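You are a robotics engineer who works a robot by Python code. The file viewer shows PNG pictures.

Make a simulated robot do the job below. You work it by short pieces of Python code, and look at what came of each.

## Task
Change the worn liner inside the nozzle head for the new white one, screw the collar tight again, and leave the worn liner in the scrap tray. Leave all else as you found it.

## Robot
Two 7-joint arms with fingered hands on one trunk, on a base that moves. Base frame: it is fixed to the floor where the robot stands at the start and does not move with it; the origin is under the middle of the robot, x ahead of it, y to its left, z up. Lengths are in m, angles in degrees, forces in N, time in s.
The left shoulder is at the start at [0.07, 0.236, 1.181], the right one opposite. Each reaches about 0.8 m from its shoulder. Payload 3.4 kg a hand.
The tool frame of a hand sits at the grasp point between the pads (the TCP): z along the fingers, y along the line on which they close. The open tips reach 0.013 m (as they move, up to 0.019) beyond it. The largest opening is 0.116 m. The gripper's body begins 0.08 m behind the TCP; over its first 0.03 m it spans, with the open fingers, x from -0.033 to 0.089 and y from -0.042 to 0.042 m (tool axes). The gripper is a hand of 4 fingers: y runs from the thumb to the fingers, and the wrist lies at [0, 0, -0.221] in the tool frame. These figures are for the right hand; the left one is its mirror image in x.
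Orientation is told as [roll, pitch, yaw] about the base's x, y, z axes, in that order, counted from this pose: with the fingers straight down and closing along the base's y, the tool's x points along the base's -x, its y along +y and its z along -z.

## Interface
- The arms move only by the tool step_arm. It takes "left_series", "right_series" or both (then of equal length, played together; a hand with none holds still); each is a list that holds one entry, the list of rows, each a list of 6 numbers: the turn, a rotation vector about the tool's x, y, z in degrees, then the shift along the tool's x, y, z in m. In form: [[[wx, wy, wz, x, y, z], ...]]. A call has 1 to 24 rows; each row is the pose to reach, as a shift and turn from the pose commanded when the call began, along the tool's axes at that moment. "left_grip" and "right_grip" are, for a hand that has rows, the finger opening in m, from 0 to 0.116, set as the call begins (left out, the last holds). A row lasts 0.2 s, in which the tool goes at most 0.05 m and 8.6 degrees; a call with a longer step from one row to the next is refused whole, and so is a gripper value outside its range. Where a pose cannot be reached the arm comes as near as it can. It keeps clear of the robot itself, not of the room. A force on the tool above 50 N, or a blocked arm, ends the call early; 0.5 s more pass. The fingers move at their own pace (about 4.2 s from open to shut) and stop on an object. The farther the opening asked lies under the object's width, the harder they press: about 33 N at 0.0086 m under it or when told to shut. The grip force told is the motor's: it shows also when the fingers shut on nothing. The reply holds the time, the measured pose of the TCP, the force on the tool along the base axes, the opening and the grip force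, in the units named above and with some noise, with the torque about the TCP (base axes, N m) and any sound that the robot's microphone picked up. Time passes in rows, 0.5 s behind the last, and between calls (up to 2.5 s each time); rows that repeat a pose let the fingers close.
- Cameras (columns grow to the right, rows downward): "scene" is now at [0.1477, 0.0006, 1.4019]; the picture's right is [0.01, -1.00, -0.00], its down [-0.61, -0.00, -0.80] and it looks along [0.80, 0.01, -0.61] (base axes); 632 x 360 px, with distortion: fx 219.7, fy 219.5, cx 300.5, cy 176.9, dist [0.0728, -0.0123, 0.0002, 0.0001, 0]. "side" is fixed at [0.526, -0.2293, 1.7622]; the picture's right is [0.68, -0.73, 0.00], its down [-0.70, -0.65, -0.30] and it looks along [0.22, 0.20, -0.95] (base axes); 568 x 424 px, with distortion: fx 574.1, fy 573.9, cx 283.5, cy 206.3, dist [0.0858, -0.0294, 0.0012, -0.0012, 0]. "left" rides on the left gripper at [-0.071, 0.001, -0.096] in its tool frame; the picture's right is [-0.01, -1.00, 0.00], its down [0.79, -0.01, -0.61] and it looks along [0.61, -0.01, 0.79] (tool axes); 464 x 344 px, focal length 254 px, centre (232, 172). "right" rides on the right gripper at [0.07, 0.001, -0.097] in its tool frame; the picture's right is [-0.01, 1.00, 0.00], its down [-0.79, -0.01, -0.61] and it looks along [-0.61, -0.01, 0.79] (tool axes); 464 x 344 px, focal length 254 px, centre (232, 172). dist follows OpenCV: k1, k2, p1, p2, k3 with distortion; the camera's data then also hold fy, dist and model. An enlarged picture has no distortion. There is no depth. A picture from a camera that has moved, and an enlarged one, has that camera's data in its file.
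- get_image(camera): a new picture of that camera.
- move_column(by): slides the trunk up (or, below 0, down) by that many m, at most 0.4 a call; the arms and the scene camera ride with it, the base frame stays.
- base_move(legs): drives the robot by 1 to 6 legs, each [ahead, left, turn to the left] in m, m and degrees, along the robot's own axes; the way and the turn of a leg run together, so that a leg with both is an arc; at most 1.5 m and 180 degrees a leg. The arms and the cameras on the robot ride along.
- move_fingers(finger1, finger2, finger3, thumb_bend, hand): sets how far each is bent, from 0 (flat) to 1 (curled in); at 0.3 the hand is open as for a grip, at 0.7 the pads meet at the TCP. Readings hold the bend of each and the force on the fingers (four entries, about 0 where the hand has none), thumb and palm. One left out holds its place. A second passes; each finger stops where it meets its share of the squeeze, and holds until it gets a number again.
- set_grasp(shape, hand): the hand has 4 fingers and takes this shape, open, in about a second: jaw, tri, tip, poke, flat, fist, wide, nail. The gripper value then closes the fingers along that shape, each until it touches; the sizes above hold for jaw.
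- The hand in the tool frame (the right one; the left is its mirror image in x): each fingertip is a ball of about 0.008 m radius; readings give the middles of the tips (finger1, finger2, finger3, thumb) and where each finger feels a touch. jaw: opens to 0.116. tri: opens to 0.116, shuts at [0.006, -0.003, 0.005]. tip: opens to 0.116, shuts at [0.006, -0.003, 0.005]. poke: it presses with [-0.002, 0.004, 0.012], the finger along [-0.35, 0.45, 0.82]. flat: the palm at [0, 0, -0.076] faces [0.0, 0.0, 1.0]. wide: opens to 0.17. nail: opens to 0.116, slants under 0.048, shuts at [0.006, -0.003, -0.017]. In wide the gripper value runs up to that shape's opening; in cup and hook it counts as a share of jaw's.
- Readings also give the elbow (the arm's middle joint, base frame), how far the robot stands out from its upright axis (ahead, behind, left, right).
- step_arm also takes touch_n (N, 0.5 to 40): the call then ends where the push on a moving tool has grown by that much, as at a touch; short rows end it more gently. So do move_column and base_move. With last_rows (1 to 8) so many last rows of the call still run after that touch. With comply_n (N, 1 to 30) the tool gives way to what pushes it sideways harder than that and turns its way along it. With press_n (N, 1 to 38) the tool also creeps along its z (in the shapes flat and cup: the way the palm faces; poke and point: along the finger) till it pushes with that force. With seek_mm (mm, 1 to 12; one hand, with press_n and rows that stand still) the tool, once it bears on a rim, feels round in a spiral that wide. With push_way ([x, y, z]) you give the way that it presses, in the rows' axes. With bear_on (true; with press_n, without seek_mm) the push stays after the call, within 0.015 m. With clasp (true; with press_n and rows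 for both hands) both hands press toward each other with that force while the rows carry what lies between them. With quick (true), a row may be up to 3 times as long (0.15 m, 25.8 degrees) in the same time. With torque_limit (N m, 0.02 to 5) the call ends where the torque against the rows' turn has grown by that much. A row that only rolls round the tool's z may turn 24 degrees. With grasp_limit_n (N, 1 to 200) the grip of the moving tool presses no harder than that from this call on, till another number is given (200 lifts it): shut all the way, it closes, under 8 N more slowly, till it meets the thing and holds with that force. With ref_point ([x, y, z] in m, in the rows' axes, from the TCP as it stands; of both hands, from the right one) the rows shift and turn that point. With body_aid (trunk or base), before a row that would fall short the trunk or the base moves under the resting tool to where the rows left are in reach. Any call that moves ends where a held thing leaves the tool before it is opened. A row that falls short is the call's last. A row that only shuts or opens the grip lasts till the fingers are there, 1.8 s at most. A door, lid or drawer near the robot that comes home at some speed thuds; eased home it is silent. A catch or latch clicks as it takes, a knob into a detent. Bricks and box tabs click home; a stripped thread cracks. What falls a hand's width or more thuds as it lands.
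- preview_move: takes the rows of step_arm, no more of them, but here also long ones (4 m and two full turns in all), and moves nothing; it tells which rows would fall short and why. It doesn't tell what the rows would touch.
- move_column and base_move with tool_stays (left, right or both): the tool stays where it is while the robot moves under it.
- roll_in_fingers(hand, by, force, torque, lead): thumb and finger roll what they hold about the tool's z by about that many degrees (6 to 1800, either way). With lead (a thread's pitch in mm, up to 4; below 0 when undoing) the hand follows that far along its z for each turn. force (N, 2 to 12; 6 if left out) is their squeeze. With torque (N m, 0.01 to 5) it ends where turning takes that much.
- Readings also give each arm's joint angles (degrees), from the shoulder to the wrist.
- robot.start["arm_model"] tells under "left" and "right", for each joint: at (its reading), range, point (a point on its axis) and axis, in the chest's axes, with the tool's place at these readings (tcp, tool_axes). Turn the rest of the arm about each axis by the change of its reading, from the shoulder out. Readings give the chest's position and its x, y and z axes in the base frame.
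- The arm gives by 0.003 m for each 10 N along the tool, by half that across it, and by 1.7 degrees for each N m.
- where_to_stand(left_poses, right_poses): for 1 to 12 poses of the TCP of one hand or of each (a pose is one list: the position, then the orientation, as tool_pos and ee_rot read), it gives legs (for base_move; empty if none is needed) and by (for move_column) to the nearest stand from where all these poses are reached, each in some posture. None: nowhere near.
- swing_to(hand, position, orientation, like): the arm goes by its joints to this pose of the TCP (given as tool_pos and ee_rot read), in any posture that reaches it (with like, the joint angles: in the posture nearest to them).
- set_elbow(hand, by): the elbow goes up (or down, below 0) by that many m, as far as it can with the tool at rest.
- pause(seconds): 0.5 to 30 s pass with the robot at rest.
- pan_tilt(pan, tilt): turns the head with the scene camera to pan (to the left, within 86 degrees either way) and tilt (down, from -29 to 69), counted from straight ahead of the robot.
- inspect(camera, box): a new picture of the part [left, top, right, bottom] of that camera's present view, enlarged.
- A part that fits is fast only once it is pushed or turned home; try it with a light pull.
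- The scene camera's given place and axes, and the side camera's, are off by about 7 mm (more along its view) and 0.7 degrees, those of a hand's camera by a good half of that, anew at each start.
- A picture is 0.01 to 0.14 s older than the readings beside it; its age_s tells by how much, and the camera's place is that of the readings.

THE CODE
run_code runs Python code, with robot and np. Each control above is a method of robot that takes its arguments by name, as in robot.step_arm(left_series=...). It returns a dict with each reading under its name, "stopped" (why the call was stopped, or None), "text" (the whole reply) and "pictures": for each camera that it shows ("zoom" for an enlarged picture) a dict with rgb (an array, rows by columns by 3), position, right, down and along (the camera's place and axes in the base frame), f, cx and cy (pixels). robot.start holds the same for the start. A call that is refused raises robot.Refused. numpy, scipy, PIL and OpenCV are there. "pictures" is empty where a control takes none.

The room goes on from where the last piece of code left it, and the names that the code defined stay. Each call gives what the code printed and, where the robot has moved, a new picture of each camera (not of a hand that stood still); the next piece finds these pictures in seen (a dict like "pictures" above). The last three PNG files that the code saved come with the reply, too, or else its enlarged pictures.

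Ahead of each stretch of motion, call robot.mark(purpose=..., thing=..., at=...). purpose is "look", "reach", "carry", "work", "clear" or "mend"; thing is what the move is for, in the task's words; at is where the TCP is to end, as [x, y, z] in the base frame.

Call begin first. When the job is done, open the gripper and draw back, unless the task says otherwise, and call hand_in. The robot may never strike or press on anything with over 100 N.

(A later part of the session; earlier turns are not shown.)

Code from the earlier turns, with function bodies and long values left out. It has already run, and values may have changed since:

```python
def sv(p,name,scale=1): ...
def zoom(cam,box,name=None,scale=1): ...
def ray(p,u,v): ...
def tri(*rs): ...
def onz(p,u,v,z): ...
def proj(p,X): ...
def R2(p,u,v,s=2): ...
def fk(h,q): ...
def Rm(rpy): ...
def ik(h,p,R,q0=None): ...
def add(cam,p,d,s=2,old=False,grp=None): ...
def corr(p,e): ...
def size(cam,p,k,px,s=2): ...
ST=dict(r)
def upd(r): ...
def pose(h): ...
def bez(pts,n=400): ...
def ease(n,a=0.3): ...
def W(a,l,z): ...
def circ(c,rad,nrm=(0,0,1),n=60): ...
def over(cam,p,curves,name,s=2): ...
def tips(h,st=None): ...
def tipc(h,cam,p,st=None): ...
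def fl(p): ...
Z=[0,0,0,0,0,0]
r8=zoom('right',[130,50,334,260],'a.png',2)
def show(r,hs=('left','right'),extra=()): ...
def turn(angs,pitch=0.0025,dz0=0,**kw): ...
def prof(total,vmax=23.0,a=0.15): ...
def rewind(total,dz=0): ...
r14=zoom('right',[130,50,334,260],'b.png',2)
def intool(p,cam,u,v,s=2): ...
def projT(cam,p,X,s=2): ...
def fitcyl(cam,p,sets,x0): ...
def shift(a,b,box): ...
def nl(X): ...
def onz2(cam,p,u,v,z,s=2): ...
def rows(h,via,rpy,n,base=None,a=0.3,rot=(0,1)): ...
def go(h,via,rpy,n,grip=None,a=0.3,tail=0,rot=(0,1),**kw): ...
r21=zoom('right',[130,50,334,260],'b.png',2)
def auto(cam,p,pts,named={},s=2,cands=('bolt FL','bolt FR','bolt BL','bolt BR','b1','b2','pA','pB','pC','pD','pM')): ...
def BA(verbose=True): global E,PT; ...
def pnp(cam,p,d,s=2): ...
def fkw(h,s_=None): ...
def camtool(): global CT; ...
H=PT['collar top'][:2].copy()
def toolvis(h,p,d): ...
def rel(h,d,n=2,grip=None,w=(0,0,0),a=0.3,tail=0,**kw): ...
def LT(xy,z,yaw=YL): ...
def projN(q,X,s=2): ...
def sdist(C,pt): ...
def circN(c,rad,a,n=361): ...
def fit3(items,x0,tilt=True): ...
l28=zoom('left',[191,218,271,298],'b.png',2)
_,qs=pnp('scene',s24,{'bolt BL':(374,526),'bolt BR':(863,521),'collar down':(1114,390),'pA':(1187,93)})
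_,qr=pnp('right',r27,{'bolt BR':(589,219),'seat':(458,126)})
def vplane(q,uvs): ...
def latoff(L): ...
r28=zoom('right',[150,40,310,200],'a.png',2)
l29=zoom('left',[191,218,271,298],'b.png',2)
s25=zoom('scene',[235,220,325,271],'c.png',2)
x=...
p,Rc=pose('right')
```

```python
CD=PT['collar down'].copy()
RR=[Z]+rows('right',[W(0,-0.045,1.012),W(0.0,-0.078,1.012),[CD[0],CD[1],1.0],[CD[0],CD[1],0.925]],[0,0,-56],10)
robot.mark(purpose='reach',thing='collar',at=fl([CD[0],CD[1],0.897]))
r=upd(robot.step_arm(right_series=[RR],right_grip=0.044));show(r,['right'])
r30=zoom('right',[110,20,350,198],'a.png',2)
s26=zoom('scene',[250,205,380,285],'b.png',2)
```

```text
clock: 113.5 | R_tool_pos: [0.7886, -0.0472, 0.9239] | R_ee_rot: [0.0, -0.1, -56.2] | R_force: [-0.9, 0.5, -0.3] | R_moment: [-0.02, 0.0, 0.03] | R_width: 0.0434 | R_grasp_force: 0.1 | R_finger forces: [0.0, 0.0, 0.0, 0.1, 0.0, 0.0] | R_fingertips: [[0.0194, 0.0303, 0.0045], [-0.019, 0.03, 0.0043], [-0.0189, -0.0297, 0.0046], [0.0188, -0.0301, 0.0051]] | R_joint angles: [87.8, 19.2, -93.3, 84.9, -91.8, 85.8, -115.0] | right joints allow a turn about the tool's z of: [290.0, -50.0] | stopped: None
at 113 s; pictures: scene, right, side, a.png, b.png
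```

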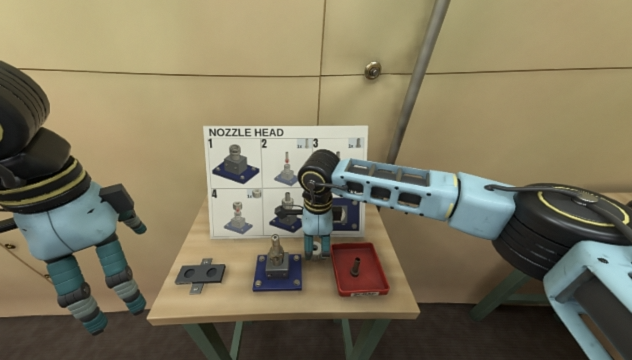

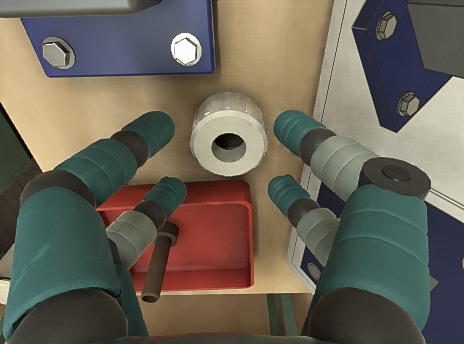

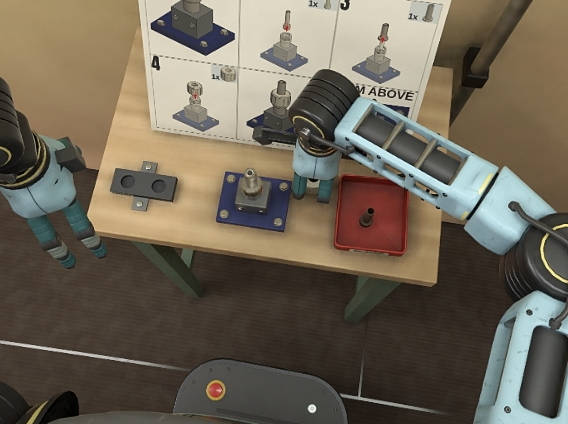

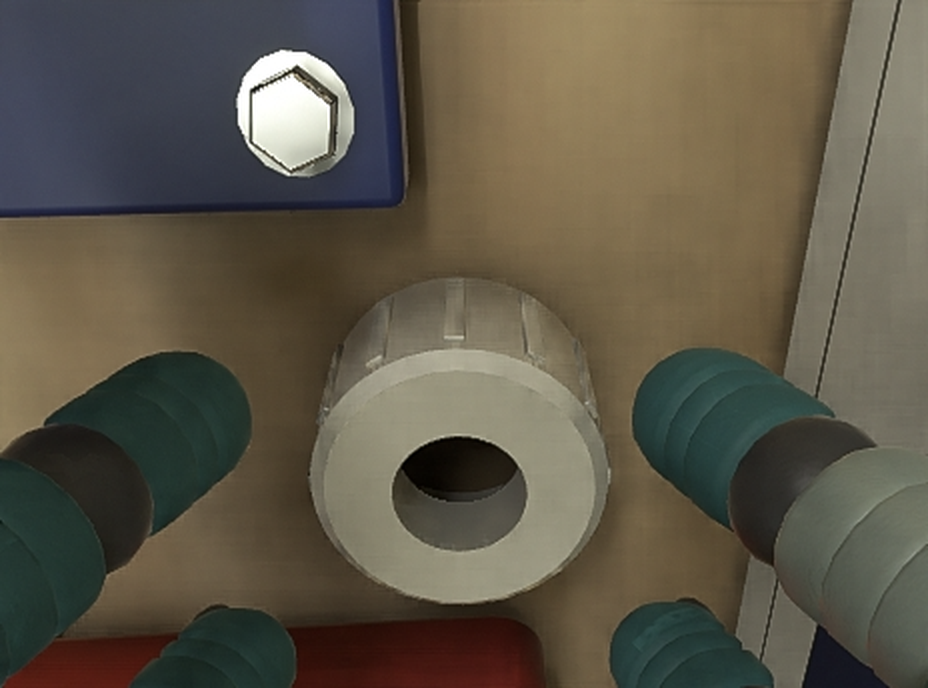

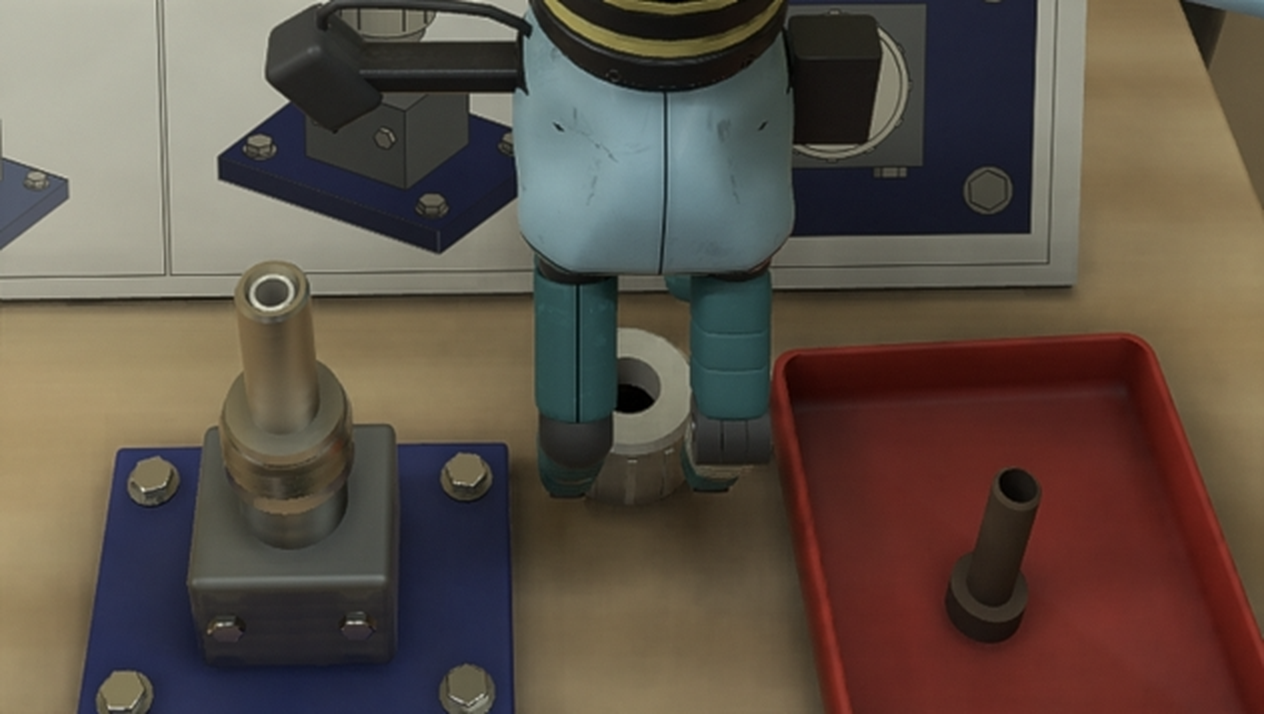

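```python
def qT(h,p):
    q=dict(p);q['position']=CT[h][0];q['right'],q['down'],q['along']=CT[h][1].T;return q
q=qT('right',r21);c0=fit3([(q,0.0094,0,[(444,343),(444,443),(380,393),(509,393)]),(q,0.0190,0,[(444,285),(444,488),(316,386),(572,386)])],[0,0,0.001],tilt=False)
q=qT('right',r30);c1=fit3([(q,0.0094,0,[(459,436),(459,551),(392,493),(527,493)]),(q,0.0190,0,[(459,369),(459,603),(324,486),(595,486)])],[0,0,0.018],tilt=False)
d=c1[:3]-c0[:3];print(d)
if np.linalg.norm(d[:2])<0.004 and 0.013<d[2]<0.022:
    r=rel('right',[d[0],d[1],0.018+0.0085],5,grip=0.038)
    r=upd(robot.step_arm(right_series=[[Z]],right_grip=0.0,grasp_limit_n=9));show(r,['right'])
    r31=zoom('right',[130,50,334,260],'a.png',2)
```

```text
[-0.0026  0.0004  0.002 ] tilt [ 0. -0.] [-0.1  0.7 -1.3 -1.6  1.1  0.5 -0.3  0. ]
[-0.0009  0.0018  0.0199] tilt [-0. -0.] [-0.2 -0.3 -0.3 -0.2 -0.7 -0.6  0.9  0.7]
[0.00169995 0.00136949 0.01790091]
clock: 114.9 | R_tool_pos: [0.7897, -0.0431, 0.8971] | R_ee_rot: [0.0, -0.1, -56.2] | R_force: [-0.3, 0.3, -0.7] | R_moment: [0.03, -0.01, -0.02] | R_width: 0.0386 | R_grasp_force: 0.1 | R_finger forces: [0.1, 0.0, 0.1, 0.1, 0.0, 0.0] | R_fingertips: [[0.0186, 0.0272, 0.004], [-0.0182, 0.0268, 0.0045], [-0.019, -0.0274, 0.0052], [0.02, -0.0276, 0.0047]] | R_joint angles: [85.4, 18.2, -94.9, 83.0, -93.7, 83.2, -115.6] | right joints allow a turn about the tool's z of: [290.0, -50.0] | stopped: None
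clock: 116.0 | R_tool_pos: [0.7898, -0.0431, 0.897] | R_ee_rot: [0.0, -0.1, -56.2] | R_force: [0.6, 1.1, -0.7] | R_mean force: [-0.12, 0.03, 0.2] | R_moment: [0.01, 0.03, 0.02] | R_width: 0.0231 | R_grasp_force: 9.4 | R_finger forces: [7.6, 7.3, 7.5, 0.0, 7.7, 0.1] | R_fingertips: [[0.0187, 0.0182, 0.0046], [-0.0191, 0.0177, 0.0039], [-0.0198, -0.0173, 0.004], [0.0186, -0.0177, 0.0041]] | R_touch: [[0.0146, 0.0147, 0.0042], [-0.0149, 0.0139, 0.004], [-0.0145, -0.0143, 0.004], [0.0148, -0.0146, 0.0035]] | R_joint angles: [85.4, 18.2, -94.9, 83.0, -93.7, 83.2, -115.6] | right joints allow a turn about the tool's z of: [290.0, -50.0] | stopped: None
at 116 s; pictures: scene, right, side, a.png
```

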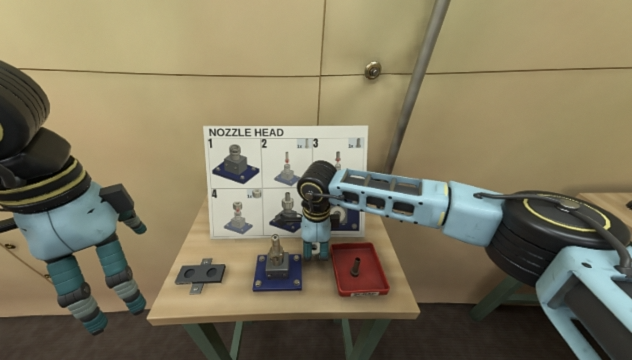

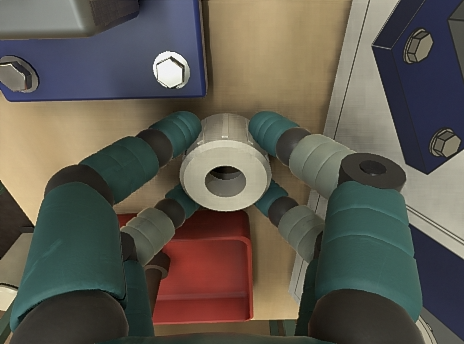

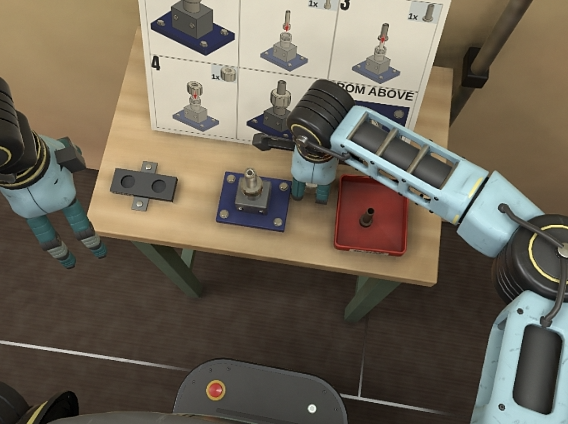

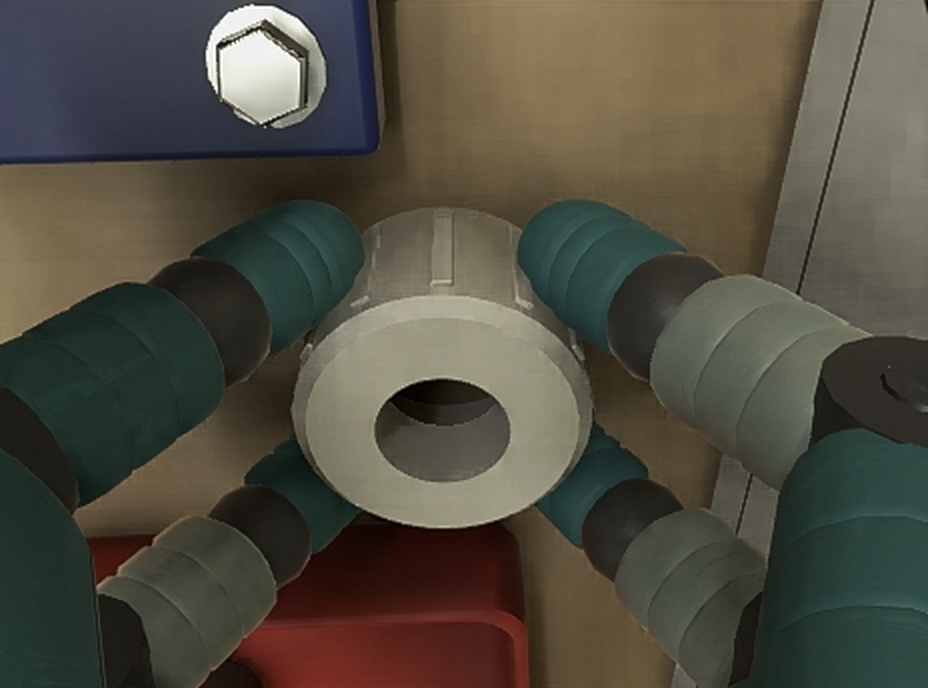

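```python
p=pose('right')[0]
robot.mark(purpose='carry',thing='collar',at=fl([H[0],H[1],0.988]))
via=[[p[0],p[1],0.99],[p[0],p[1],1.07],[H[0],H[1],1.07],[H[0],H[1],1.051]]
RR=rows('right',via,[0,0,0],15,rot=(0.35,1))
p0,Rc=pose('right');print([(nl(p0+Rc@w[3:]).tolist(),round((p0+Rc@w[3:])[2],3),round(w[2])) for w in RR])
r=upd(robot.step_arm(right_series=[RR]));show(r,['right'])
r32=zoom('right',[130,50,334,260],'a.png',2)
l31=zoom('left',[181,215,281,310],'b.png',2)
s27=zoom('scene',[235,213,325,271],'c.png',2)
```

```text
[([0.0511, -0.0863], np.float64(0.9), 0), ([0.0511, -0.0863], np.float64(0.908), 0), ([0.0511, -0.0863], np.float64(0.922), 0), ([0.0511, -0.0863], np.float64(0.942), 0), ([0.0511, -0.0863], np.float64(0.966), 0), ([0.0511, -0.0863], np.float64(0.992), -1), ([0.0511, -0.0863], np.float64(1.017), -6), ([0.0504, -0.0852], np.float64(1.042), -13), ([0.0432, -0.0731], np.float64(1.062), -20), ([0.0311, -0.0525], np.float64(1.069), -27), ([0.0186, -0.0315], np.float64(1.07), -34), ([0.0088, -0.0148], np.float64(1.067), -42), ([0.0024, -0.004], np.float64(1.061), -49), ([0.0001, -0.0003], np.float64(1.054), -54), ([0.0, 0.0], np.float64(1.051), -56)]
clock: 119.5 | R_tool_pos: [0.6984, -0.001, 1.0513] | R_ee_rot: [0.2, 0.1, -0.1] | R_force: [-0.7, -0.1, -0.6] | R_moment: [0.02, 0.0, -0.02] | R_width: 0.023 | R_grasp_force: 9.0 | R_finger forces: [11.7, 11.0, 12.2, 0.0, 10.3, 0.1] | R_fingertips: [[0.0187, 0.0182, 0.0046], [-0.0198, 0.0169, 0.0034], [-0.0198, -0.0173, 0.004], [0.0186, -0.0177, 0.0041]] | R_touch: [[0.0156, 0.0138, 0.0042], [-0.0147, 0.0137, 0.0036], [-0.015, -0.0149, 0.0039], [0.0154, -0.0142, 0.0041]] | R_joint angles: [98.0, 5.7, -82.8, 81.7, -83.3, 98.6, -160.0] | right joints allow a turn about the tool's z of: [340.0, -10.0] | stopped: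 None
at 120 s; pictures: scene, right, side, a.png, b.png, c.png
```

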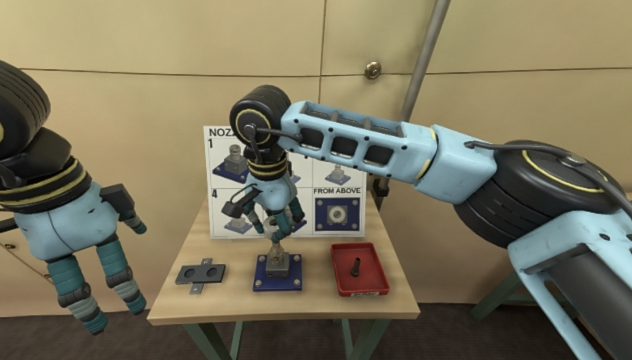

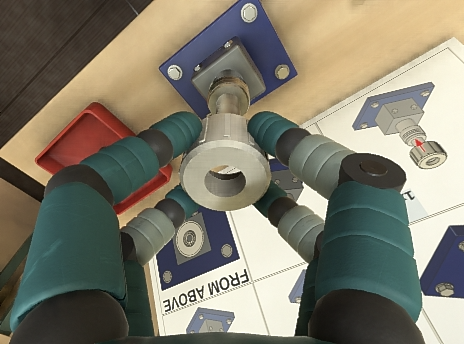

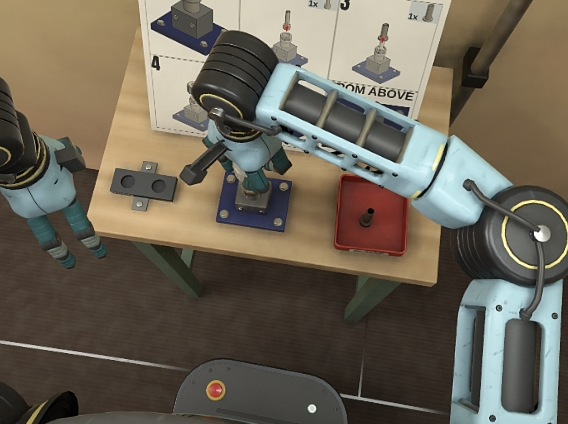

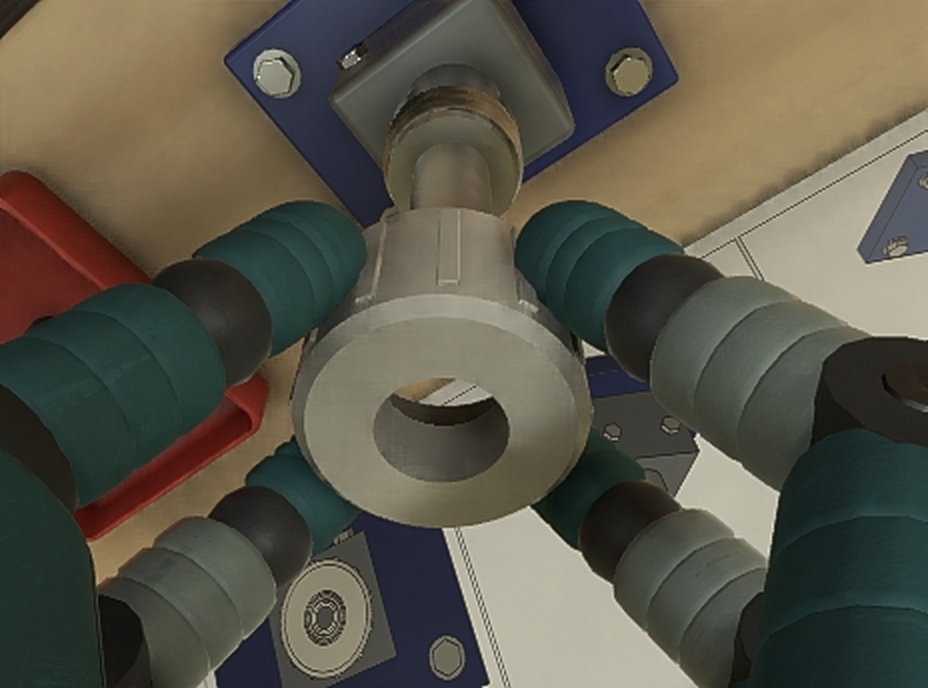

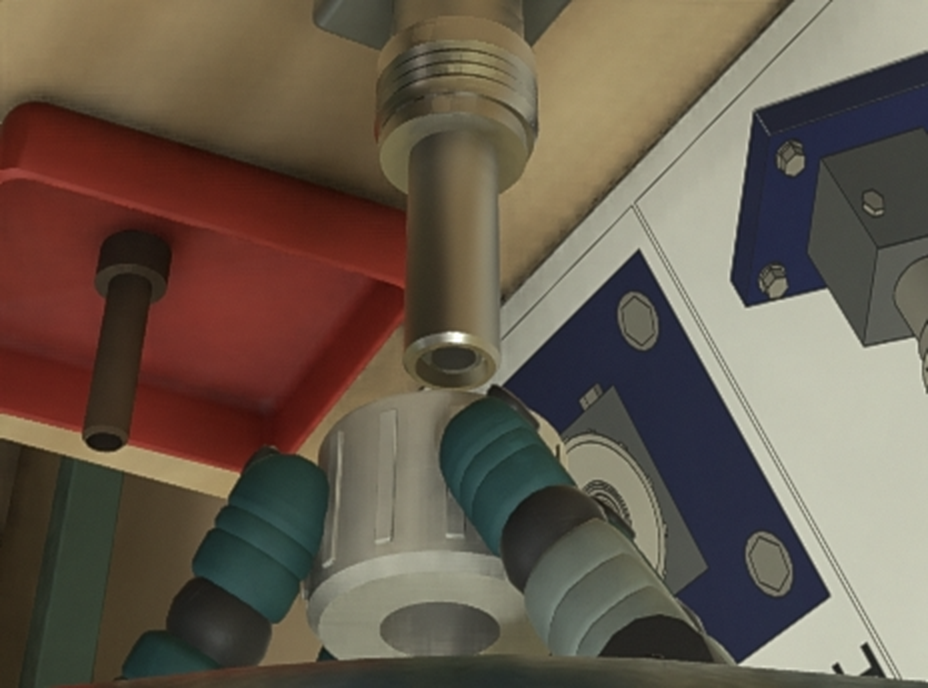

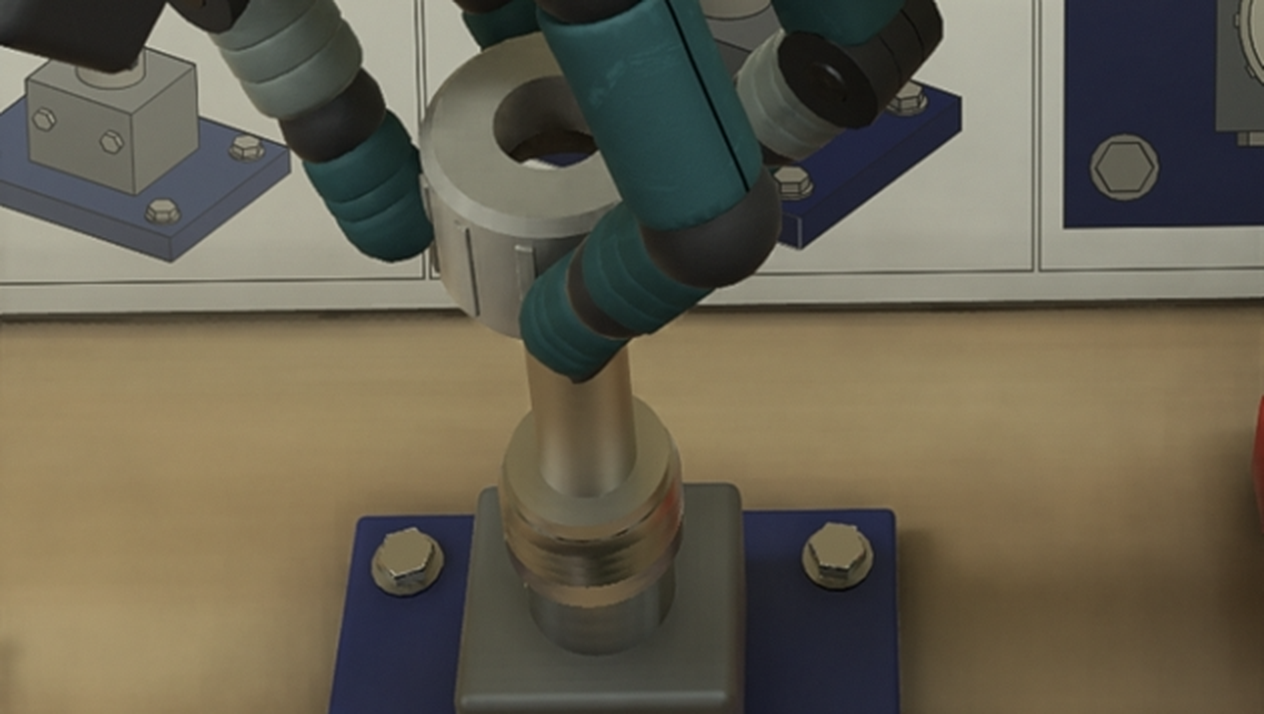

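```python
st24=dict(ST)
t_,R_=toolvis('right',r32,{'bolt FR':(273,76),'bolt BL':(631,75),'pD':(447,657),'pM':(325,618)})
_,qr=pnp('right',r32,{'bolt FR':(273,76),'bolt BL':(631,75),'pD':(447,657),'pM':(325,618)})
_,ql=pnp('left',l31,{'pA':(639,321),'pD':(768,564),'sleeve top':(452,365)})
_,qs=pnp('scene',s27,{'bolt BL':(405,551),'bolt BR':(838,546),'pA':(1124,167)})
x=latoff([(ql,[(404,362),(500,362)],[(380,631),(501,631)]),(qr,[(411,195),(490,195)],[(373,430),(510,430)])]);print(x)
c=fit3([(qr,0.0094,0,[(441,377),(441,481),(373,430),(510,430)]),(qr,0.019,0,[(441,317),(441,526),(305,420),(578,420)]),(ql,0.0094,0,[(380,631),(501,631),(440,601)]),(qs,0.0094,0,[(493,125),(553,168)]),(qr,0.0208,-0.028,[(445,208)]),(ql,0.0208,-0.028,[(440,390)])],np.r_[H,1.058])
print(np.r_[H,0]-c[:3])
```

```text
vis tcp [ 0.6978 -0.0017  1.0518] [ 0.24 -0.16 -0.07] read [0.6984, -0.001, 1.0513] [0.2, 0.1, -0.1] g [ 0.6 -1.7 -0.6] res [array([0.7, 0.3]), array([-0.4, -0.6]), array([ 0.2, -0. ]), array([-0.4,  0.2])]
b [0.00123 0.00107] res [ 0. -0.]
[0.00063942 0.00105359]
[ 0.6981 -0.0015  1.0618] tilt [ 1.2 -7.1] [ 3.6 -3.4  0.7  0.3  1.2 -3.9 -0.3 -2.9  1.6  2.8  0.6  0.4 -2.8 -4.6
 -5.1]
[ 0.00102329  0.00130781 -1.06180234]
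at 120 s; pictures: none, as the robot has not moved
```

```python
p,Rc=pose('right');x=np.array([0.0008,0.0011])
zs=[0.002,0.0055,0.010,0.015,0.020,0.0245,0.028,0.031,0.0345,0.039,0.044,0.049,0.053,0.056,0.0585,0.0605,0.062,0.0635,0.065,0.0665,0.068]
RR=[[0,0,0]+[float(v) for v in Rc.T@np.r_[x*min(1,z/0.012),-z]] for z in zs]
r=upd(robot.step_arm(right_series=[RR],touch_n=3));show(r,['right'])
r33=zoom('right',[130,50,334,260],'a.png',2)
l32=zoom('left',[181,195,281,290],'b.png',2)
s28=zoom('scene',[235,213,325,271],'c.png',2)
```

```text
clock: 124.5 | R_tool_pos: [0.7011, 0.0003, 0.9861] | R_ee_rot: [0.2, 0.1, -0.1] | R_force: [0.1, -0.2, -1.2] | R_moment: [-0.02, -0.02, 0.02] | R_width: 0.0226 | R_grasp_force: 8.9 | R_finger forces: [11.1, 11.0, 11.8, 0.1, 10.3, 0.0] | R_fingertips: [[0.0187, 0.0182, 0.0046], [-0.0191, 0.0178, 0.0041], [-0.0198, -0.0173, 0.004], [0.0186, -0.0177, 0.0041]] | R_touch: [[0.0151, 0.0139, 0.0038], [-0.0147, 0.0142, 0.0044], [-0.0148, -0.0138, 0.0034], [0.0154, -0.0146, 0.0038]] | R_joint angles: [92.2, 6.5, -87.7, 83.9, -88.3, 92.5, -159.5] | right joints allow a turn about the tool's z of: [330.0, -10.0] | stopped in row 21 (right hand): the force on the tool changed by as much as was asked; the commanded pose now lies on the row's line, as far along as the tool got | stopped: stopped in row 21 (right hand): the force on the tool changed by as much as was asked; the commanded pose now lies on the row's line, as far along as the tool got
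at 124 s; pictures: scene, right, side, a.png, b.png, c.png
```

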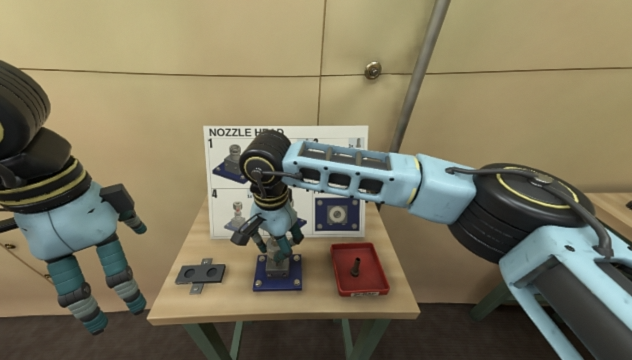

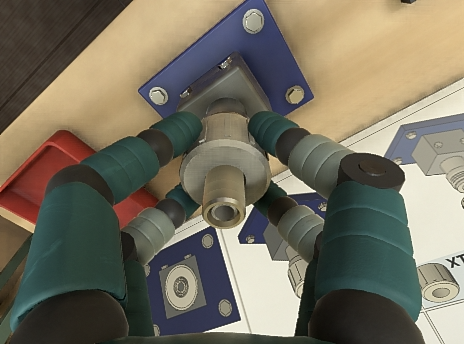

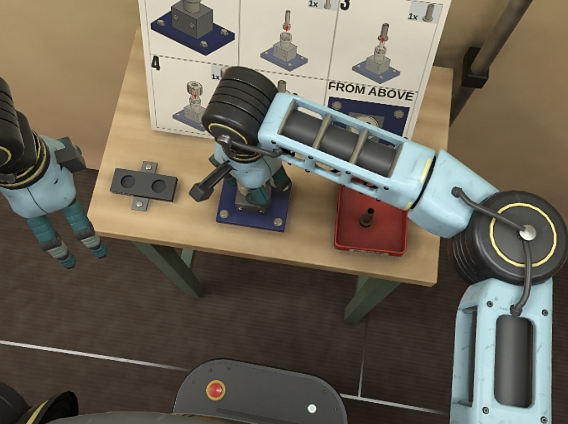

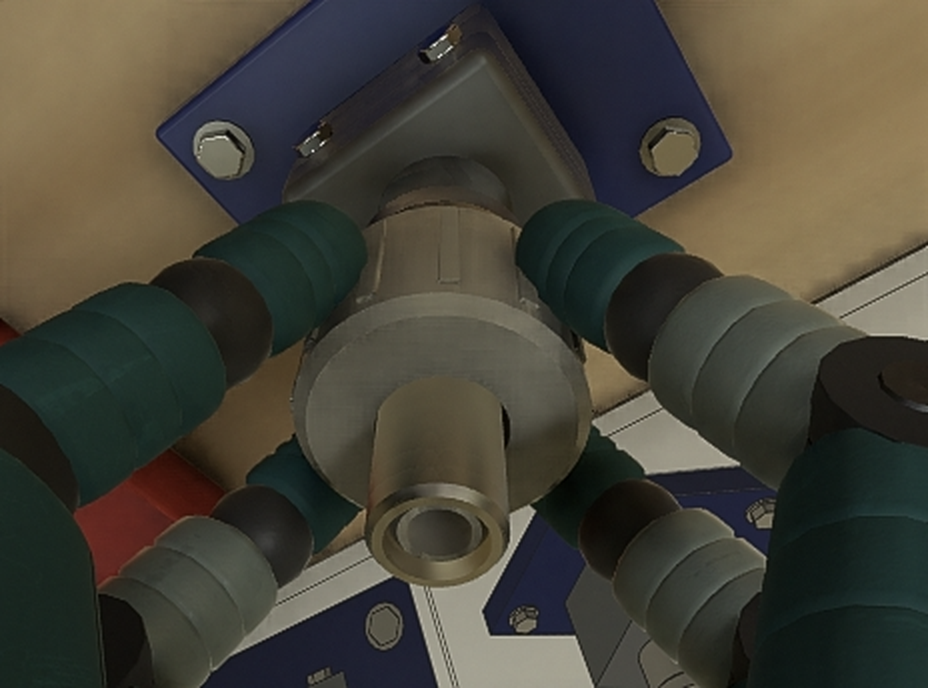

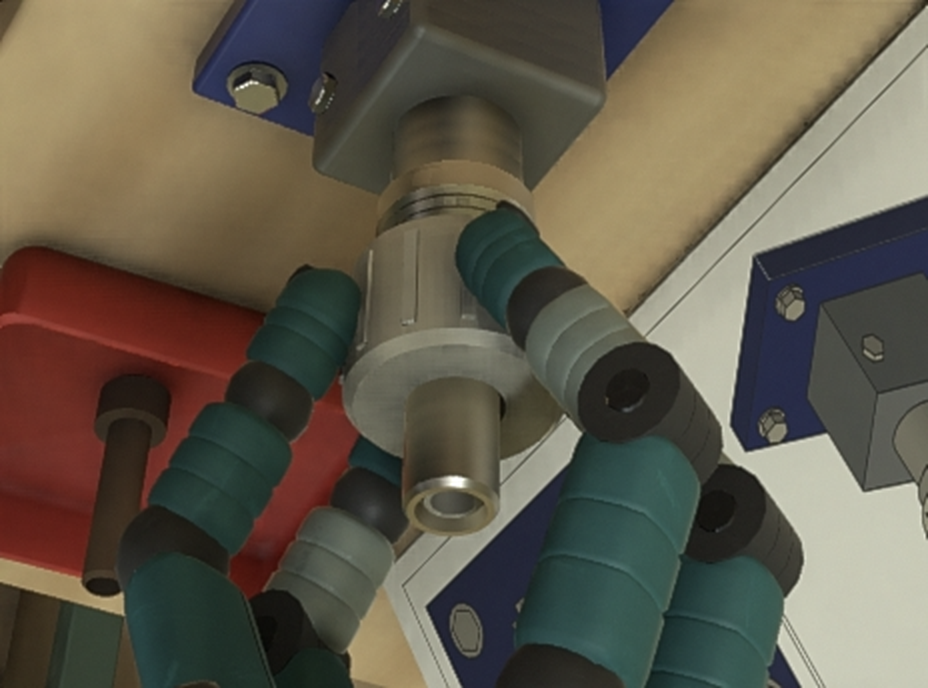

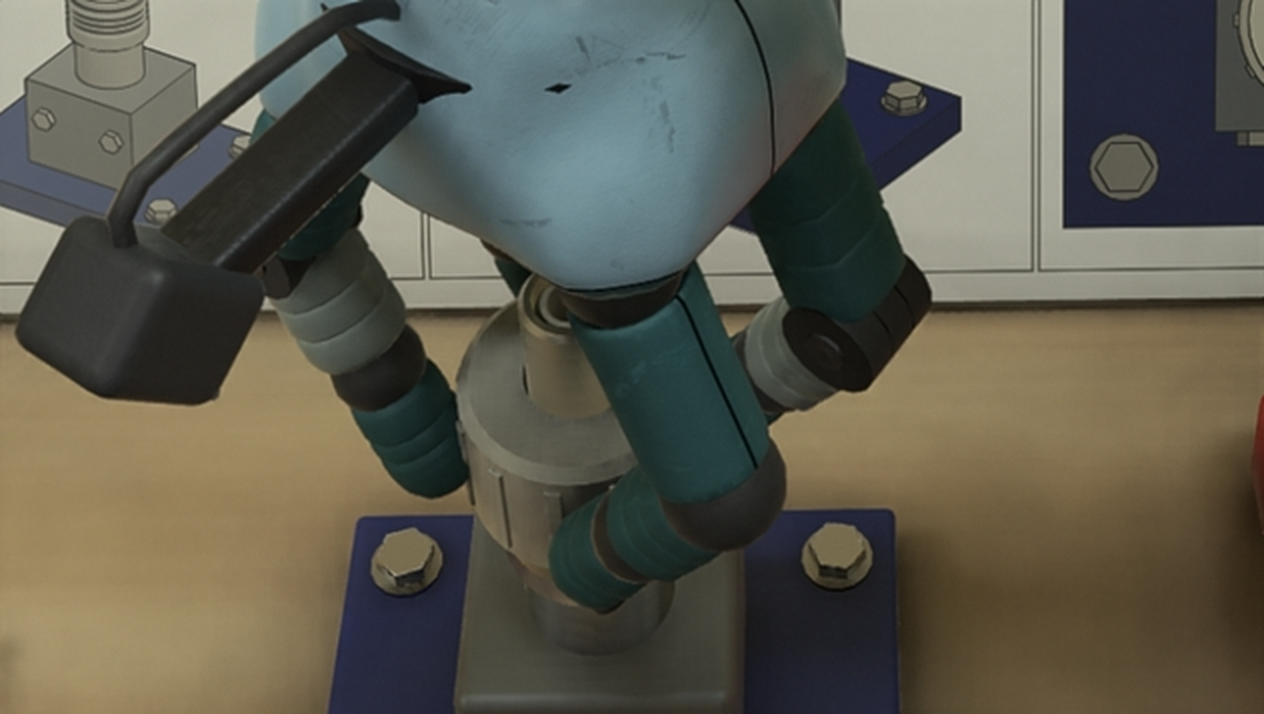

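```python
def protr(p,a,b):
    o,d=intool(p,'right',*a);X=o+d*(0-o[0])/d[0];o,d=intool(p,'right',*b);Y=o+d*(0.0183-o[0])/d[0];return round(Y[2]-X[2],4)
print('tight',protr(r8,(437,616),(440,323)),'990',protr(r14,(441,557),(440,324)),'now',protr(r33,(438,542),(440,316)))
robot.mark(purpose='work',thing='collar',at=fl([H[0],H[1],0.977]))
angs=ease(19,0.22)*326
RR=[[0,0,float(a),0,-0.0003*min(1,a/20),float(a/360*0.003+0.0008*min(1,a/10))] for a in angs]
r=upd(robot.step_arm(right_series=[RR],press_n=4,torque_limit=0.35));show(r,['right'])
r34=zoom('right',[130,50,334,260],'a.png',2)
l33=zoom('left',[181,195,281,290],'b.png',2)
```

```text
tight 0.0295 990 0.0209 now 0.0205
clock: 128.7 | R_tool_pos: [0.7002, -0.0002, 0.9835] | R_ee_rot: [0.2, -0.3, 34.0] | R_force: [3.3, 2.7, 4.7] | R_moment: [-0.04, -0.01, -0.01] | R_width: 0.0224 | R_grasp_force: 8.8 | R_finger forces: [11.3, 11.9, 13.5, 0.0, 9.7, 0.1] | R_fingertips: [[0.0187, 0.0182, 0.0046], [-0.0191, 0.0178, 0.0041], [-0.0198, -0.0173, 0.004], [0.0186, -0.0177, 0.0041]] | R_touch: [[0.0148, 0.014, 0.0041], [-0.0152, 0.0141, 0.0039], [-0.015, -0.0138, 0.0042], [0.0156, -0.0141, 0.0042]] | R_joint angles: [94.8, 6.6, -91.1, 84.2, -85.6, 89.6, 166.6] | right joints allow a turn about the tool's z of: [10.0, -330.0] | stopped: None
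at 129 s; pictures: scene, right, side, a.png, b.png
```

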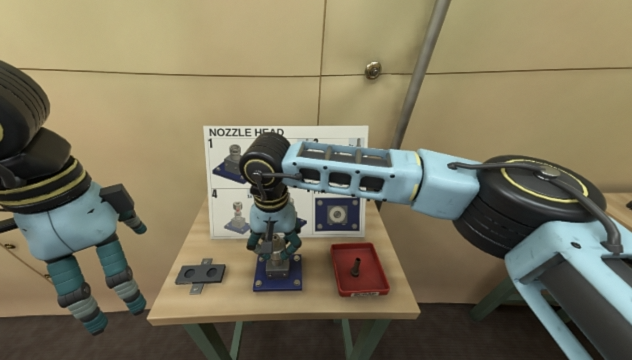

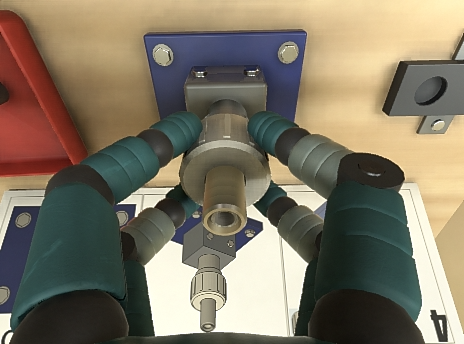

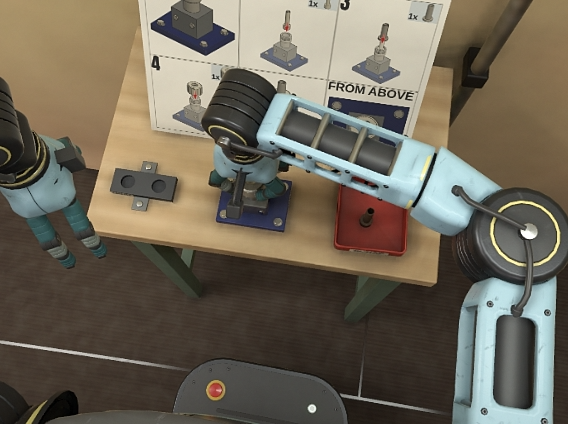

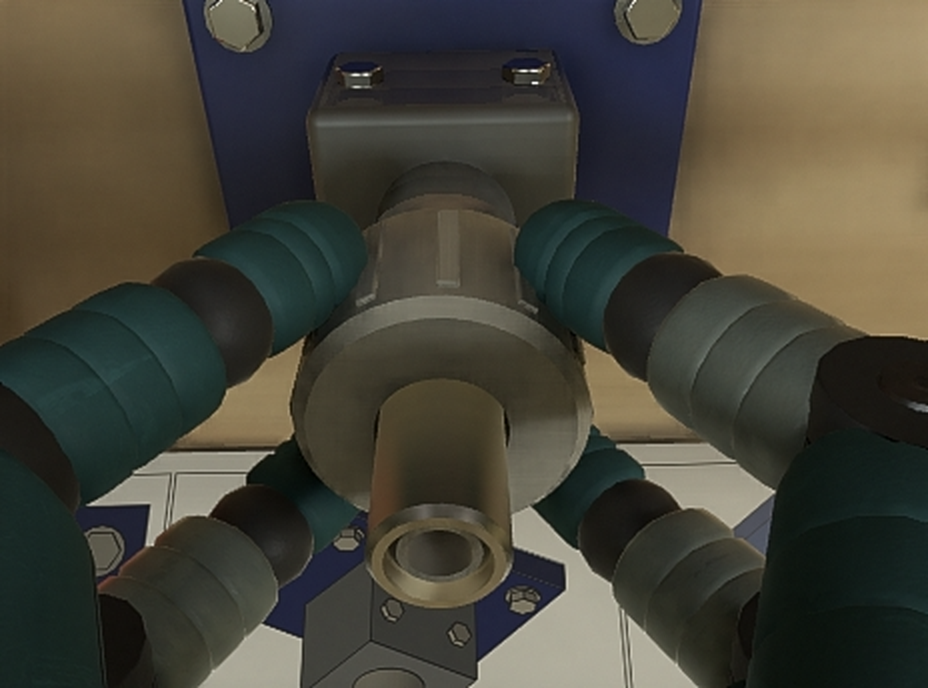

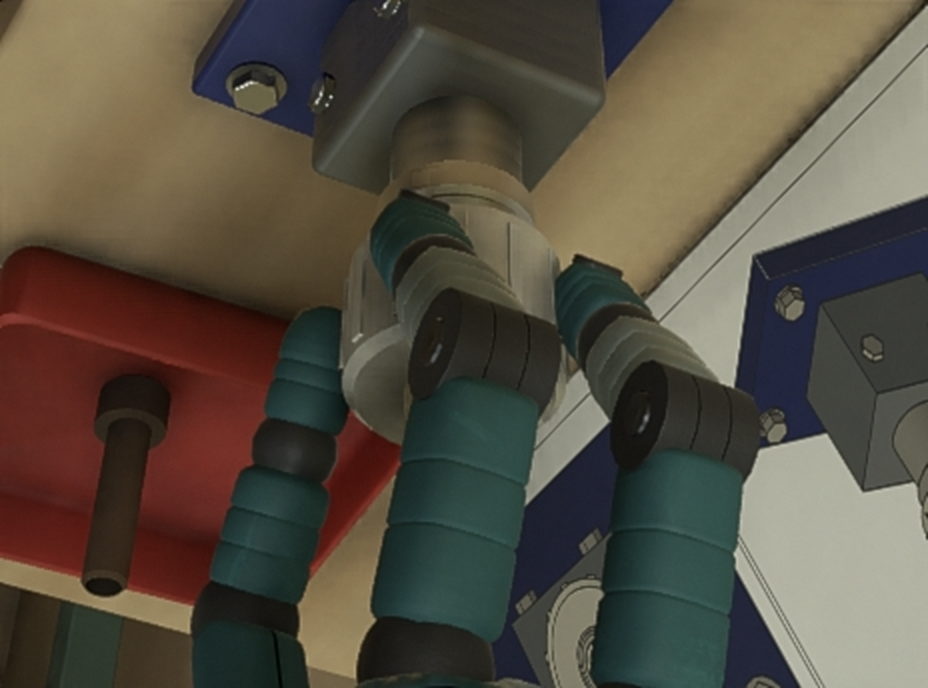

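```python
print(protr(r34,(439,563),(440,319)))
def rewind(total,d=(0,0,0)):
    Rc=pose('right')[1];dd=Rc.T@np.array(d)
    R_=[Z]+[[0,0,float(a)]+[float(v) for v in dd*a/total] for a in prof(total,23.9,0.1)]
    r=upd(robot.step_arm(right_series=[R_],right_grip=0.038));show(r,['right']);return r
r=rewind(-328,(0.0004,0.0003,0.0008))
r=upd(robot.step_arm(right_series=[[Z]],right_grip=0.0,grasp_limit_n=15));show(r,['right'])
if max(np.abs(r['right_force']))<12:
    r=turn(prof(328),pitch=0.003,torque_limit=0.4)
r35=zoom('right',[130,50,334,260],'a.png',2)
l34=zoom('left',[181,195,281,290],'b.png',2)
```

```text
0.023
clock: 133.7 | R_tool_pos: [0.6989, -0.0006, 0.9829] | R_ee_rot: [0.0, 0.2, 2.1] | R_force: [0.3, 0.5, -0.4] | R_moment: [0.01, 0.0, 0.02] | R_width: 0.0387 | R_grasp_force: 0.1 | R_finger forces: [0.1, 0.0, 0.0, 0.1, 0.1, 0.1] | R_fingertips: [[0.0189, 0.0263, 0.0051], [-0.0192, 0.0274, 0.0049], [-0.0191, -0.0273, 0.005], [0.0186, -0.0272, 0.0039]] | R_joint angles: [91.5, 6.5, -87.6, 83.9, -88.9, 92.5, -161.6] | right joints allow a turn about the tool's z of: [330.0, -10.0] | stopped: None
clock: 135.3 | R_tool_pos: [0.6992, -0.0002, 0.9827] | R_ee_rot: [0.1, 0.1, 2.1] | R_force: [0.1, 1.8, 0.4] | R_mean force: [0.12, 0.4, 0.1] | R_moment: [0.04, -0.01, -0.02] | R_width: 0.0228 | R_grasp_force: 15.2 | R_finger forces: [13.5, 13.2, 12.9, 0.0, 11.7, 0.1] | R_fingertips: [[0.0187, 0.0167, 0.0042], [-0.0186, 0.0166, 0.0032], [-0.0191, -0.0185, 0.0039], [0.0185, -0.0172, 0.0025]] | R_touch: [[0.015, 0.0137, 0.0039], [-0.0152, 0.0133, 0.0044], [-0.0149, -0.0135, 0.0041], [0.016, -0.0136, 0.0026]] | R_joint angles: [91.5, 6.5, -87.6, 84.1, -89.0, 92.4, -161.6] | right joints allow a turn about the tool's z of: [330.0, -10.0] | stopped: None
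clock: 139.2 | R_tool_pos: [0.7004, 0.0001, 0.9797] | R_ee_rot: [0.1, -0.2, 33.9] | R_force: [-2.4, 1.4, -1.3] | R_moment: [0.05, -0.03, 0.03] | R_width: 0.0231 | R_grasp_force: 14.4 | R_finger forces: [15.0, 13.5, 13.7, 0.1, 12.3, 0.0] | R_fingertips: [[0.0187, 0.0167, 0.0042], [-0.0186, 0.0166, 0.0032], [-0.0191, -0.0185, 0.0039], [0.0185, -0.0172, 0.0025]] | R_touch: [[0.0149, 0.0139, 0.0042], [-0.0147, 0.0135, 0.004], [-0.0157, -0.0133, 0.0045], [0.0153, -0.0139, 0.0033]] | R_joint angles: [93.7, 6.6, -90.7, 84.2, -86.6, 89.8, 166.6] | right joints allow a turn about the tool's z of: [10.0, -330.0] | stopped: None
at 139 s; pictures: scene, right, side, a.png, b.png
```

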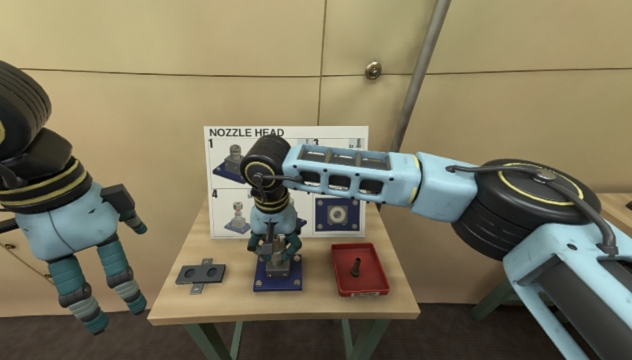

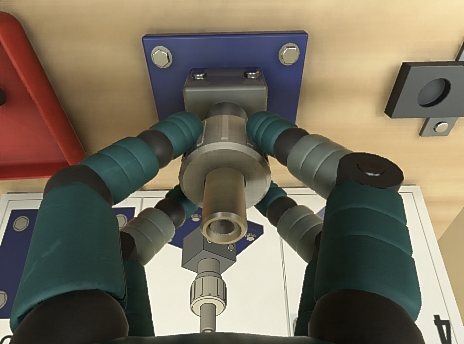

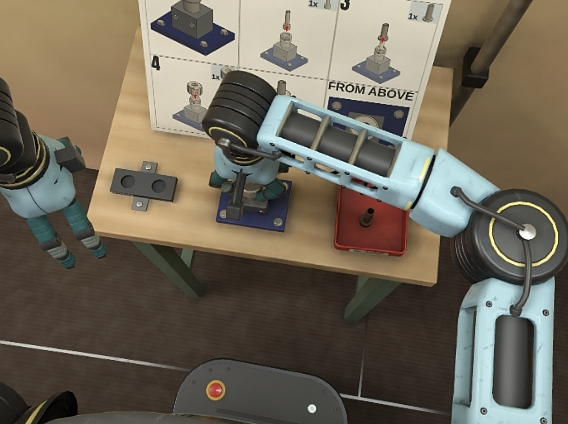

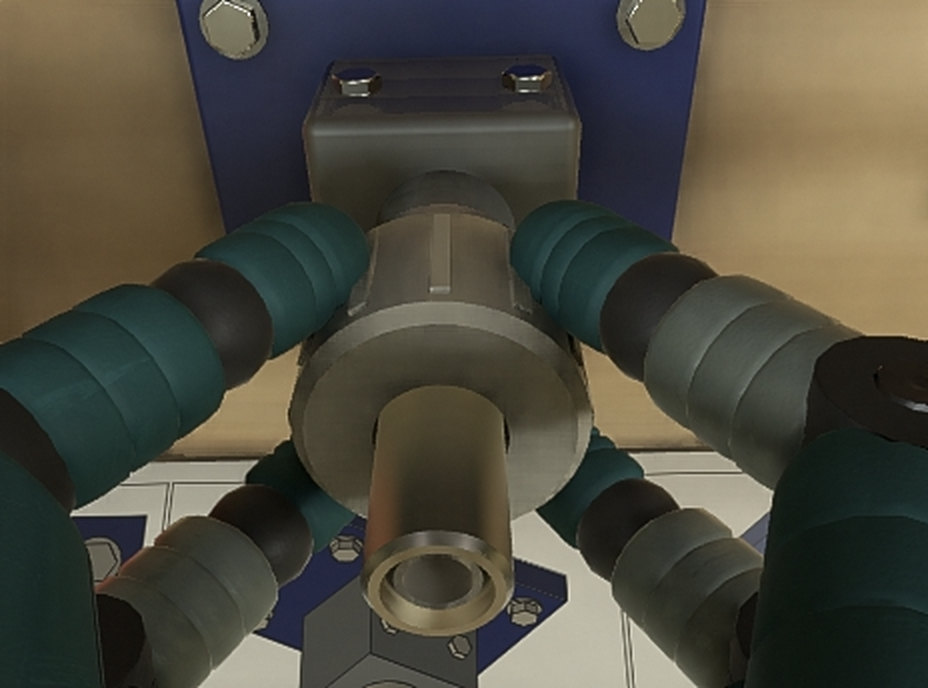

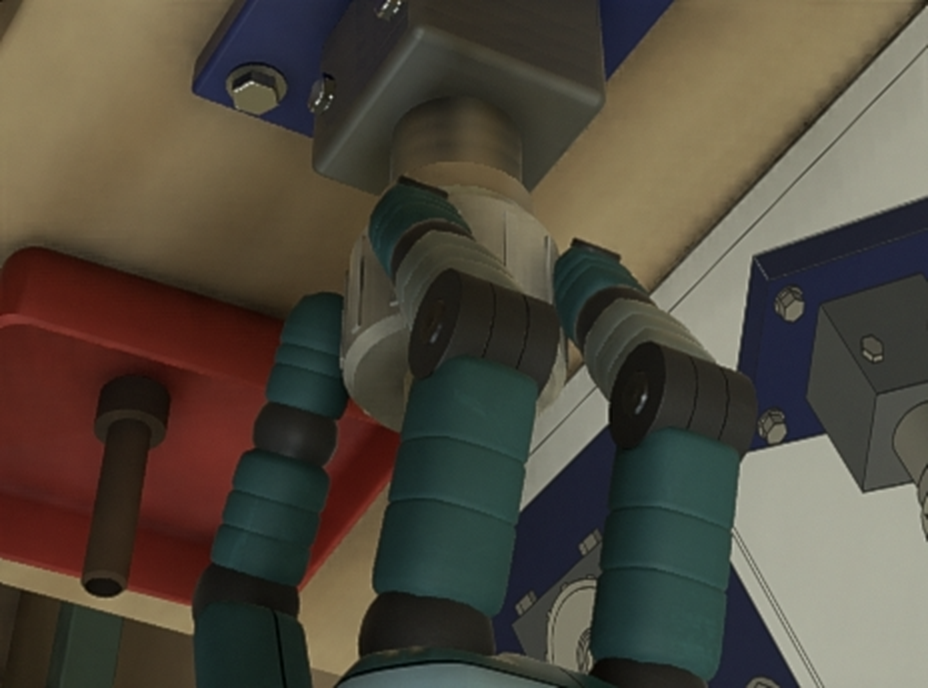

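```python
print(protr(r35,(437,590),(440,325)))
r=rewind(-328)
r=upd(robot.step_arm(right_series=[[Z]],right_grip=0.0,grasp_limit_n=15));show(r,['right'])
if max(np.abs(r['right_force']))<12:
    r=turn(prof(328),pitch=0.003,torque_limit=0.4)
r36=zoom('right',[130,50,334,260],'a.png',2)
l35=zoom('left',[181,195,281,290],'b.png',2)
```

```text
0.0255
clock: 143.7 | R_tool_pos: [0.6999, 0.0004, 0.9815] | R_ee_rot: [0.3, -0.1, 2.3] | R_force: [0.2, -0.1, -0.2] | R_moment: [-0.01, -0.03, -0.03] | R_width: 0.0388 | R_grasp_force: 0.0 | R_finger forces: [0.0, 0.0, 0.0, 0.1, 0.1, 0.0] | R_fingertips: [[0.0194, 0.0271, 0.0041], [-0.0189, 0.028, 0.0045], [-0.0193, -0.0269, 0.0042], [0.0184, -0.0269, 0.0043]] | R_joint angles: [91.3, 6.6, -87.8, 84.4, -89.3, 92.1, -161.5] | right joints allow a turn about the tool's z of: [330.0, -10.0] | stopped: None
clock: 145.5 | R_tool_pos: [0.6996, -0.0011, 0.9791] | R_ee_rot: [0.3, -0.1, 2.0] | R_force: [2.5, 1.1, 0.0] | R_mean force: [0.23, 0.35, 0.09] | R_moment: [0.02, 0.02, 0.05] | R_width: 0.0249 | R_grasp_force: 14.8 | R_finger forces: [12.9, 13.0, 12.4, 0.1, 10.7, 0.0] | R_fingertips: [[0.0189, 0.0175, 0.0036], [-0.0195, 0.018, 0.0038], [-0.0191, -0.0175, 0.0042], [0.02, -0.018, 0.0019]] | R_touch: [[0.015, 0.0144, 0.0037], [-0.0151, 0.014, 0.0037], [-0.0146, -0.0139, 0.0036], [0.0147, -0.0135, 0.0029]] | R_joint angles: [91.2, 6.7, -87.9, 84.5, -89.4, 92.0, -161.3] | right joints allow a turn about the tool's z of: [330.0, -10.0] | stopped: None
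clock: 149.4 | R_tool_pos: [0.6992, 0.0004, 0.9772] | R_ee_rot: [0.4, -0.2, 33.9] | R_force: [-1.0, 2.4, 0.1] | R_moment: [0.01, 0.03, 0.05] | R_width: 0.0246 | R_grasp_force: 14.9 | R_finger forces: [13.8, 14.0, 13.4, 0.0, 11.5, 0.0] | R_fingertips: [[0.0189, 0.0175, 0.0036], [-0.0195, 0.018, 0.0038], [-0.0191, -0.0175, 0.0042], [0.0183, -0.0175, 0.0032]] | R_touch: [[0.0145, 0.0136, 0.004], [-0.0151, 0.0145, 0.0043], [-0.0147, -0.0143, 0.0038], [0.0151, -0.0133, 0.0032]] | R_joint angles: [93.7, 7.0, -91.1, 84.7, -86.5, 89.2, 166.7] | right joints allow a turn about the tool's z of: [10.0, -330.0] | stopped: None
at 149 s; pictures: scene, side, a.png, b.png
```

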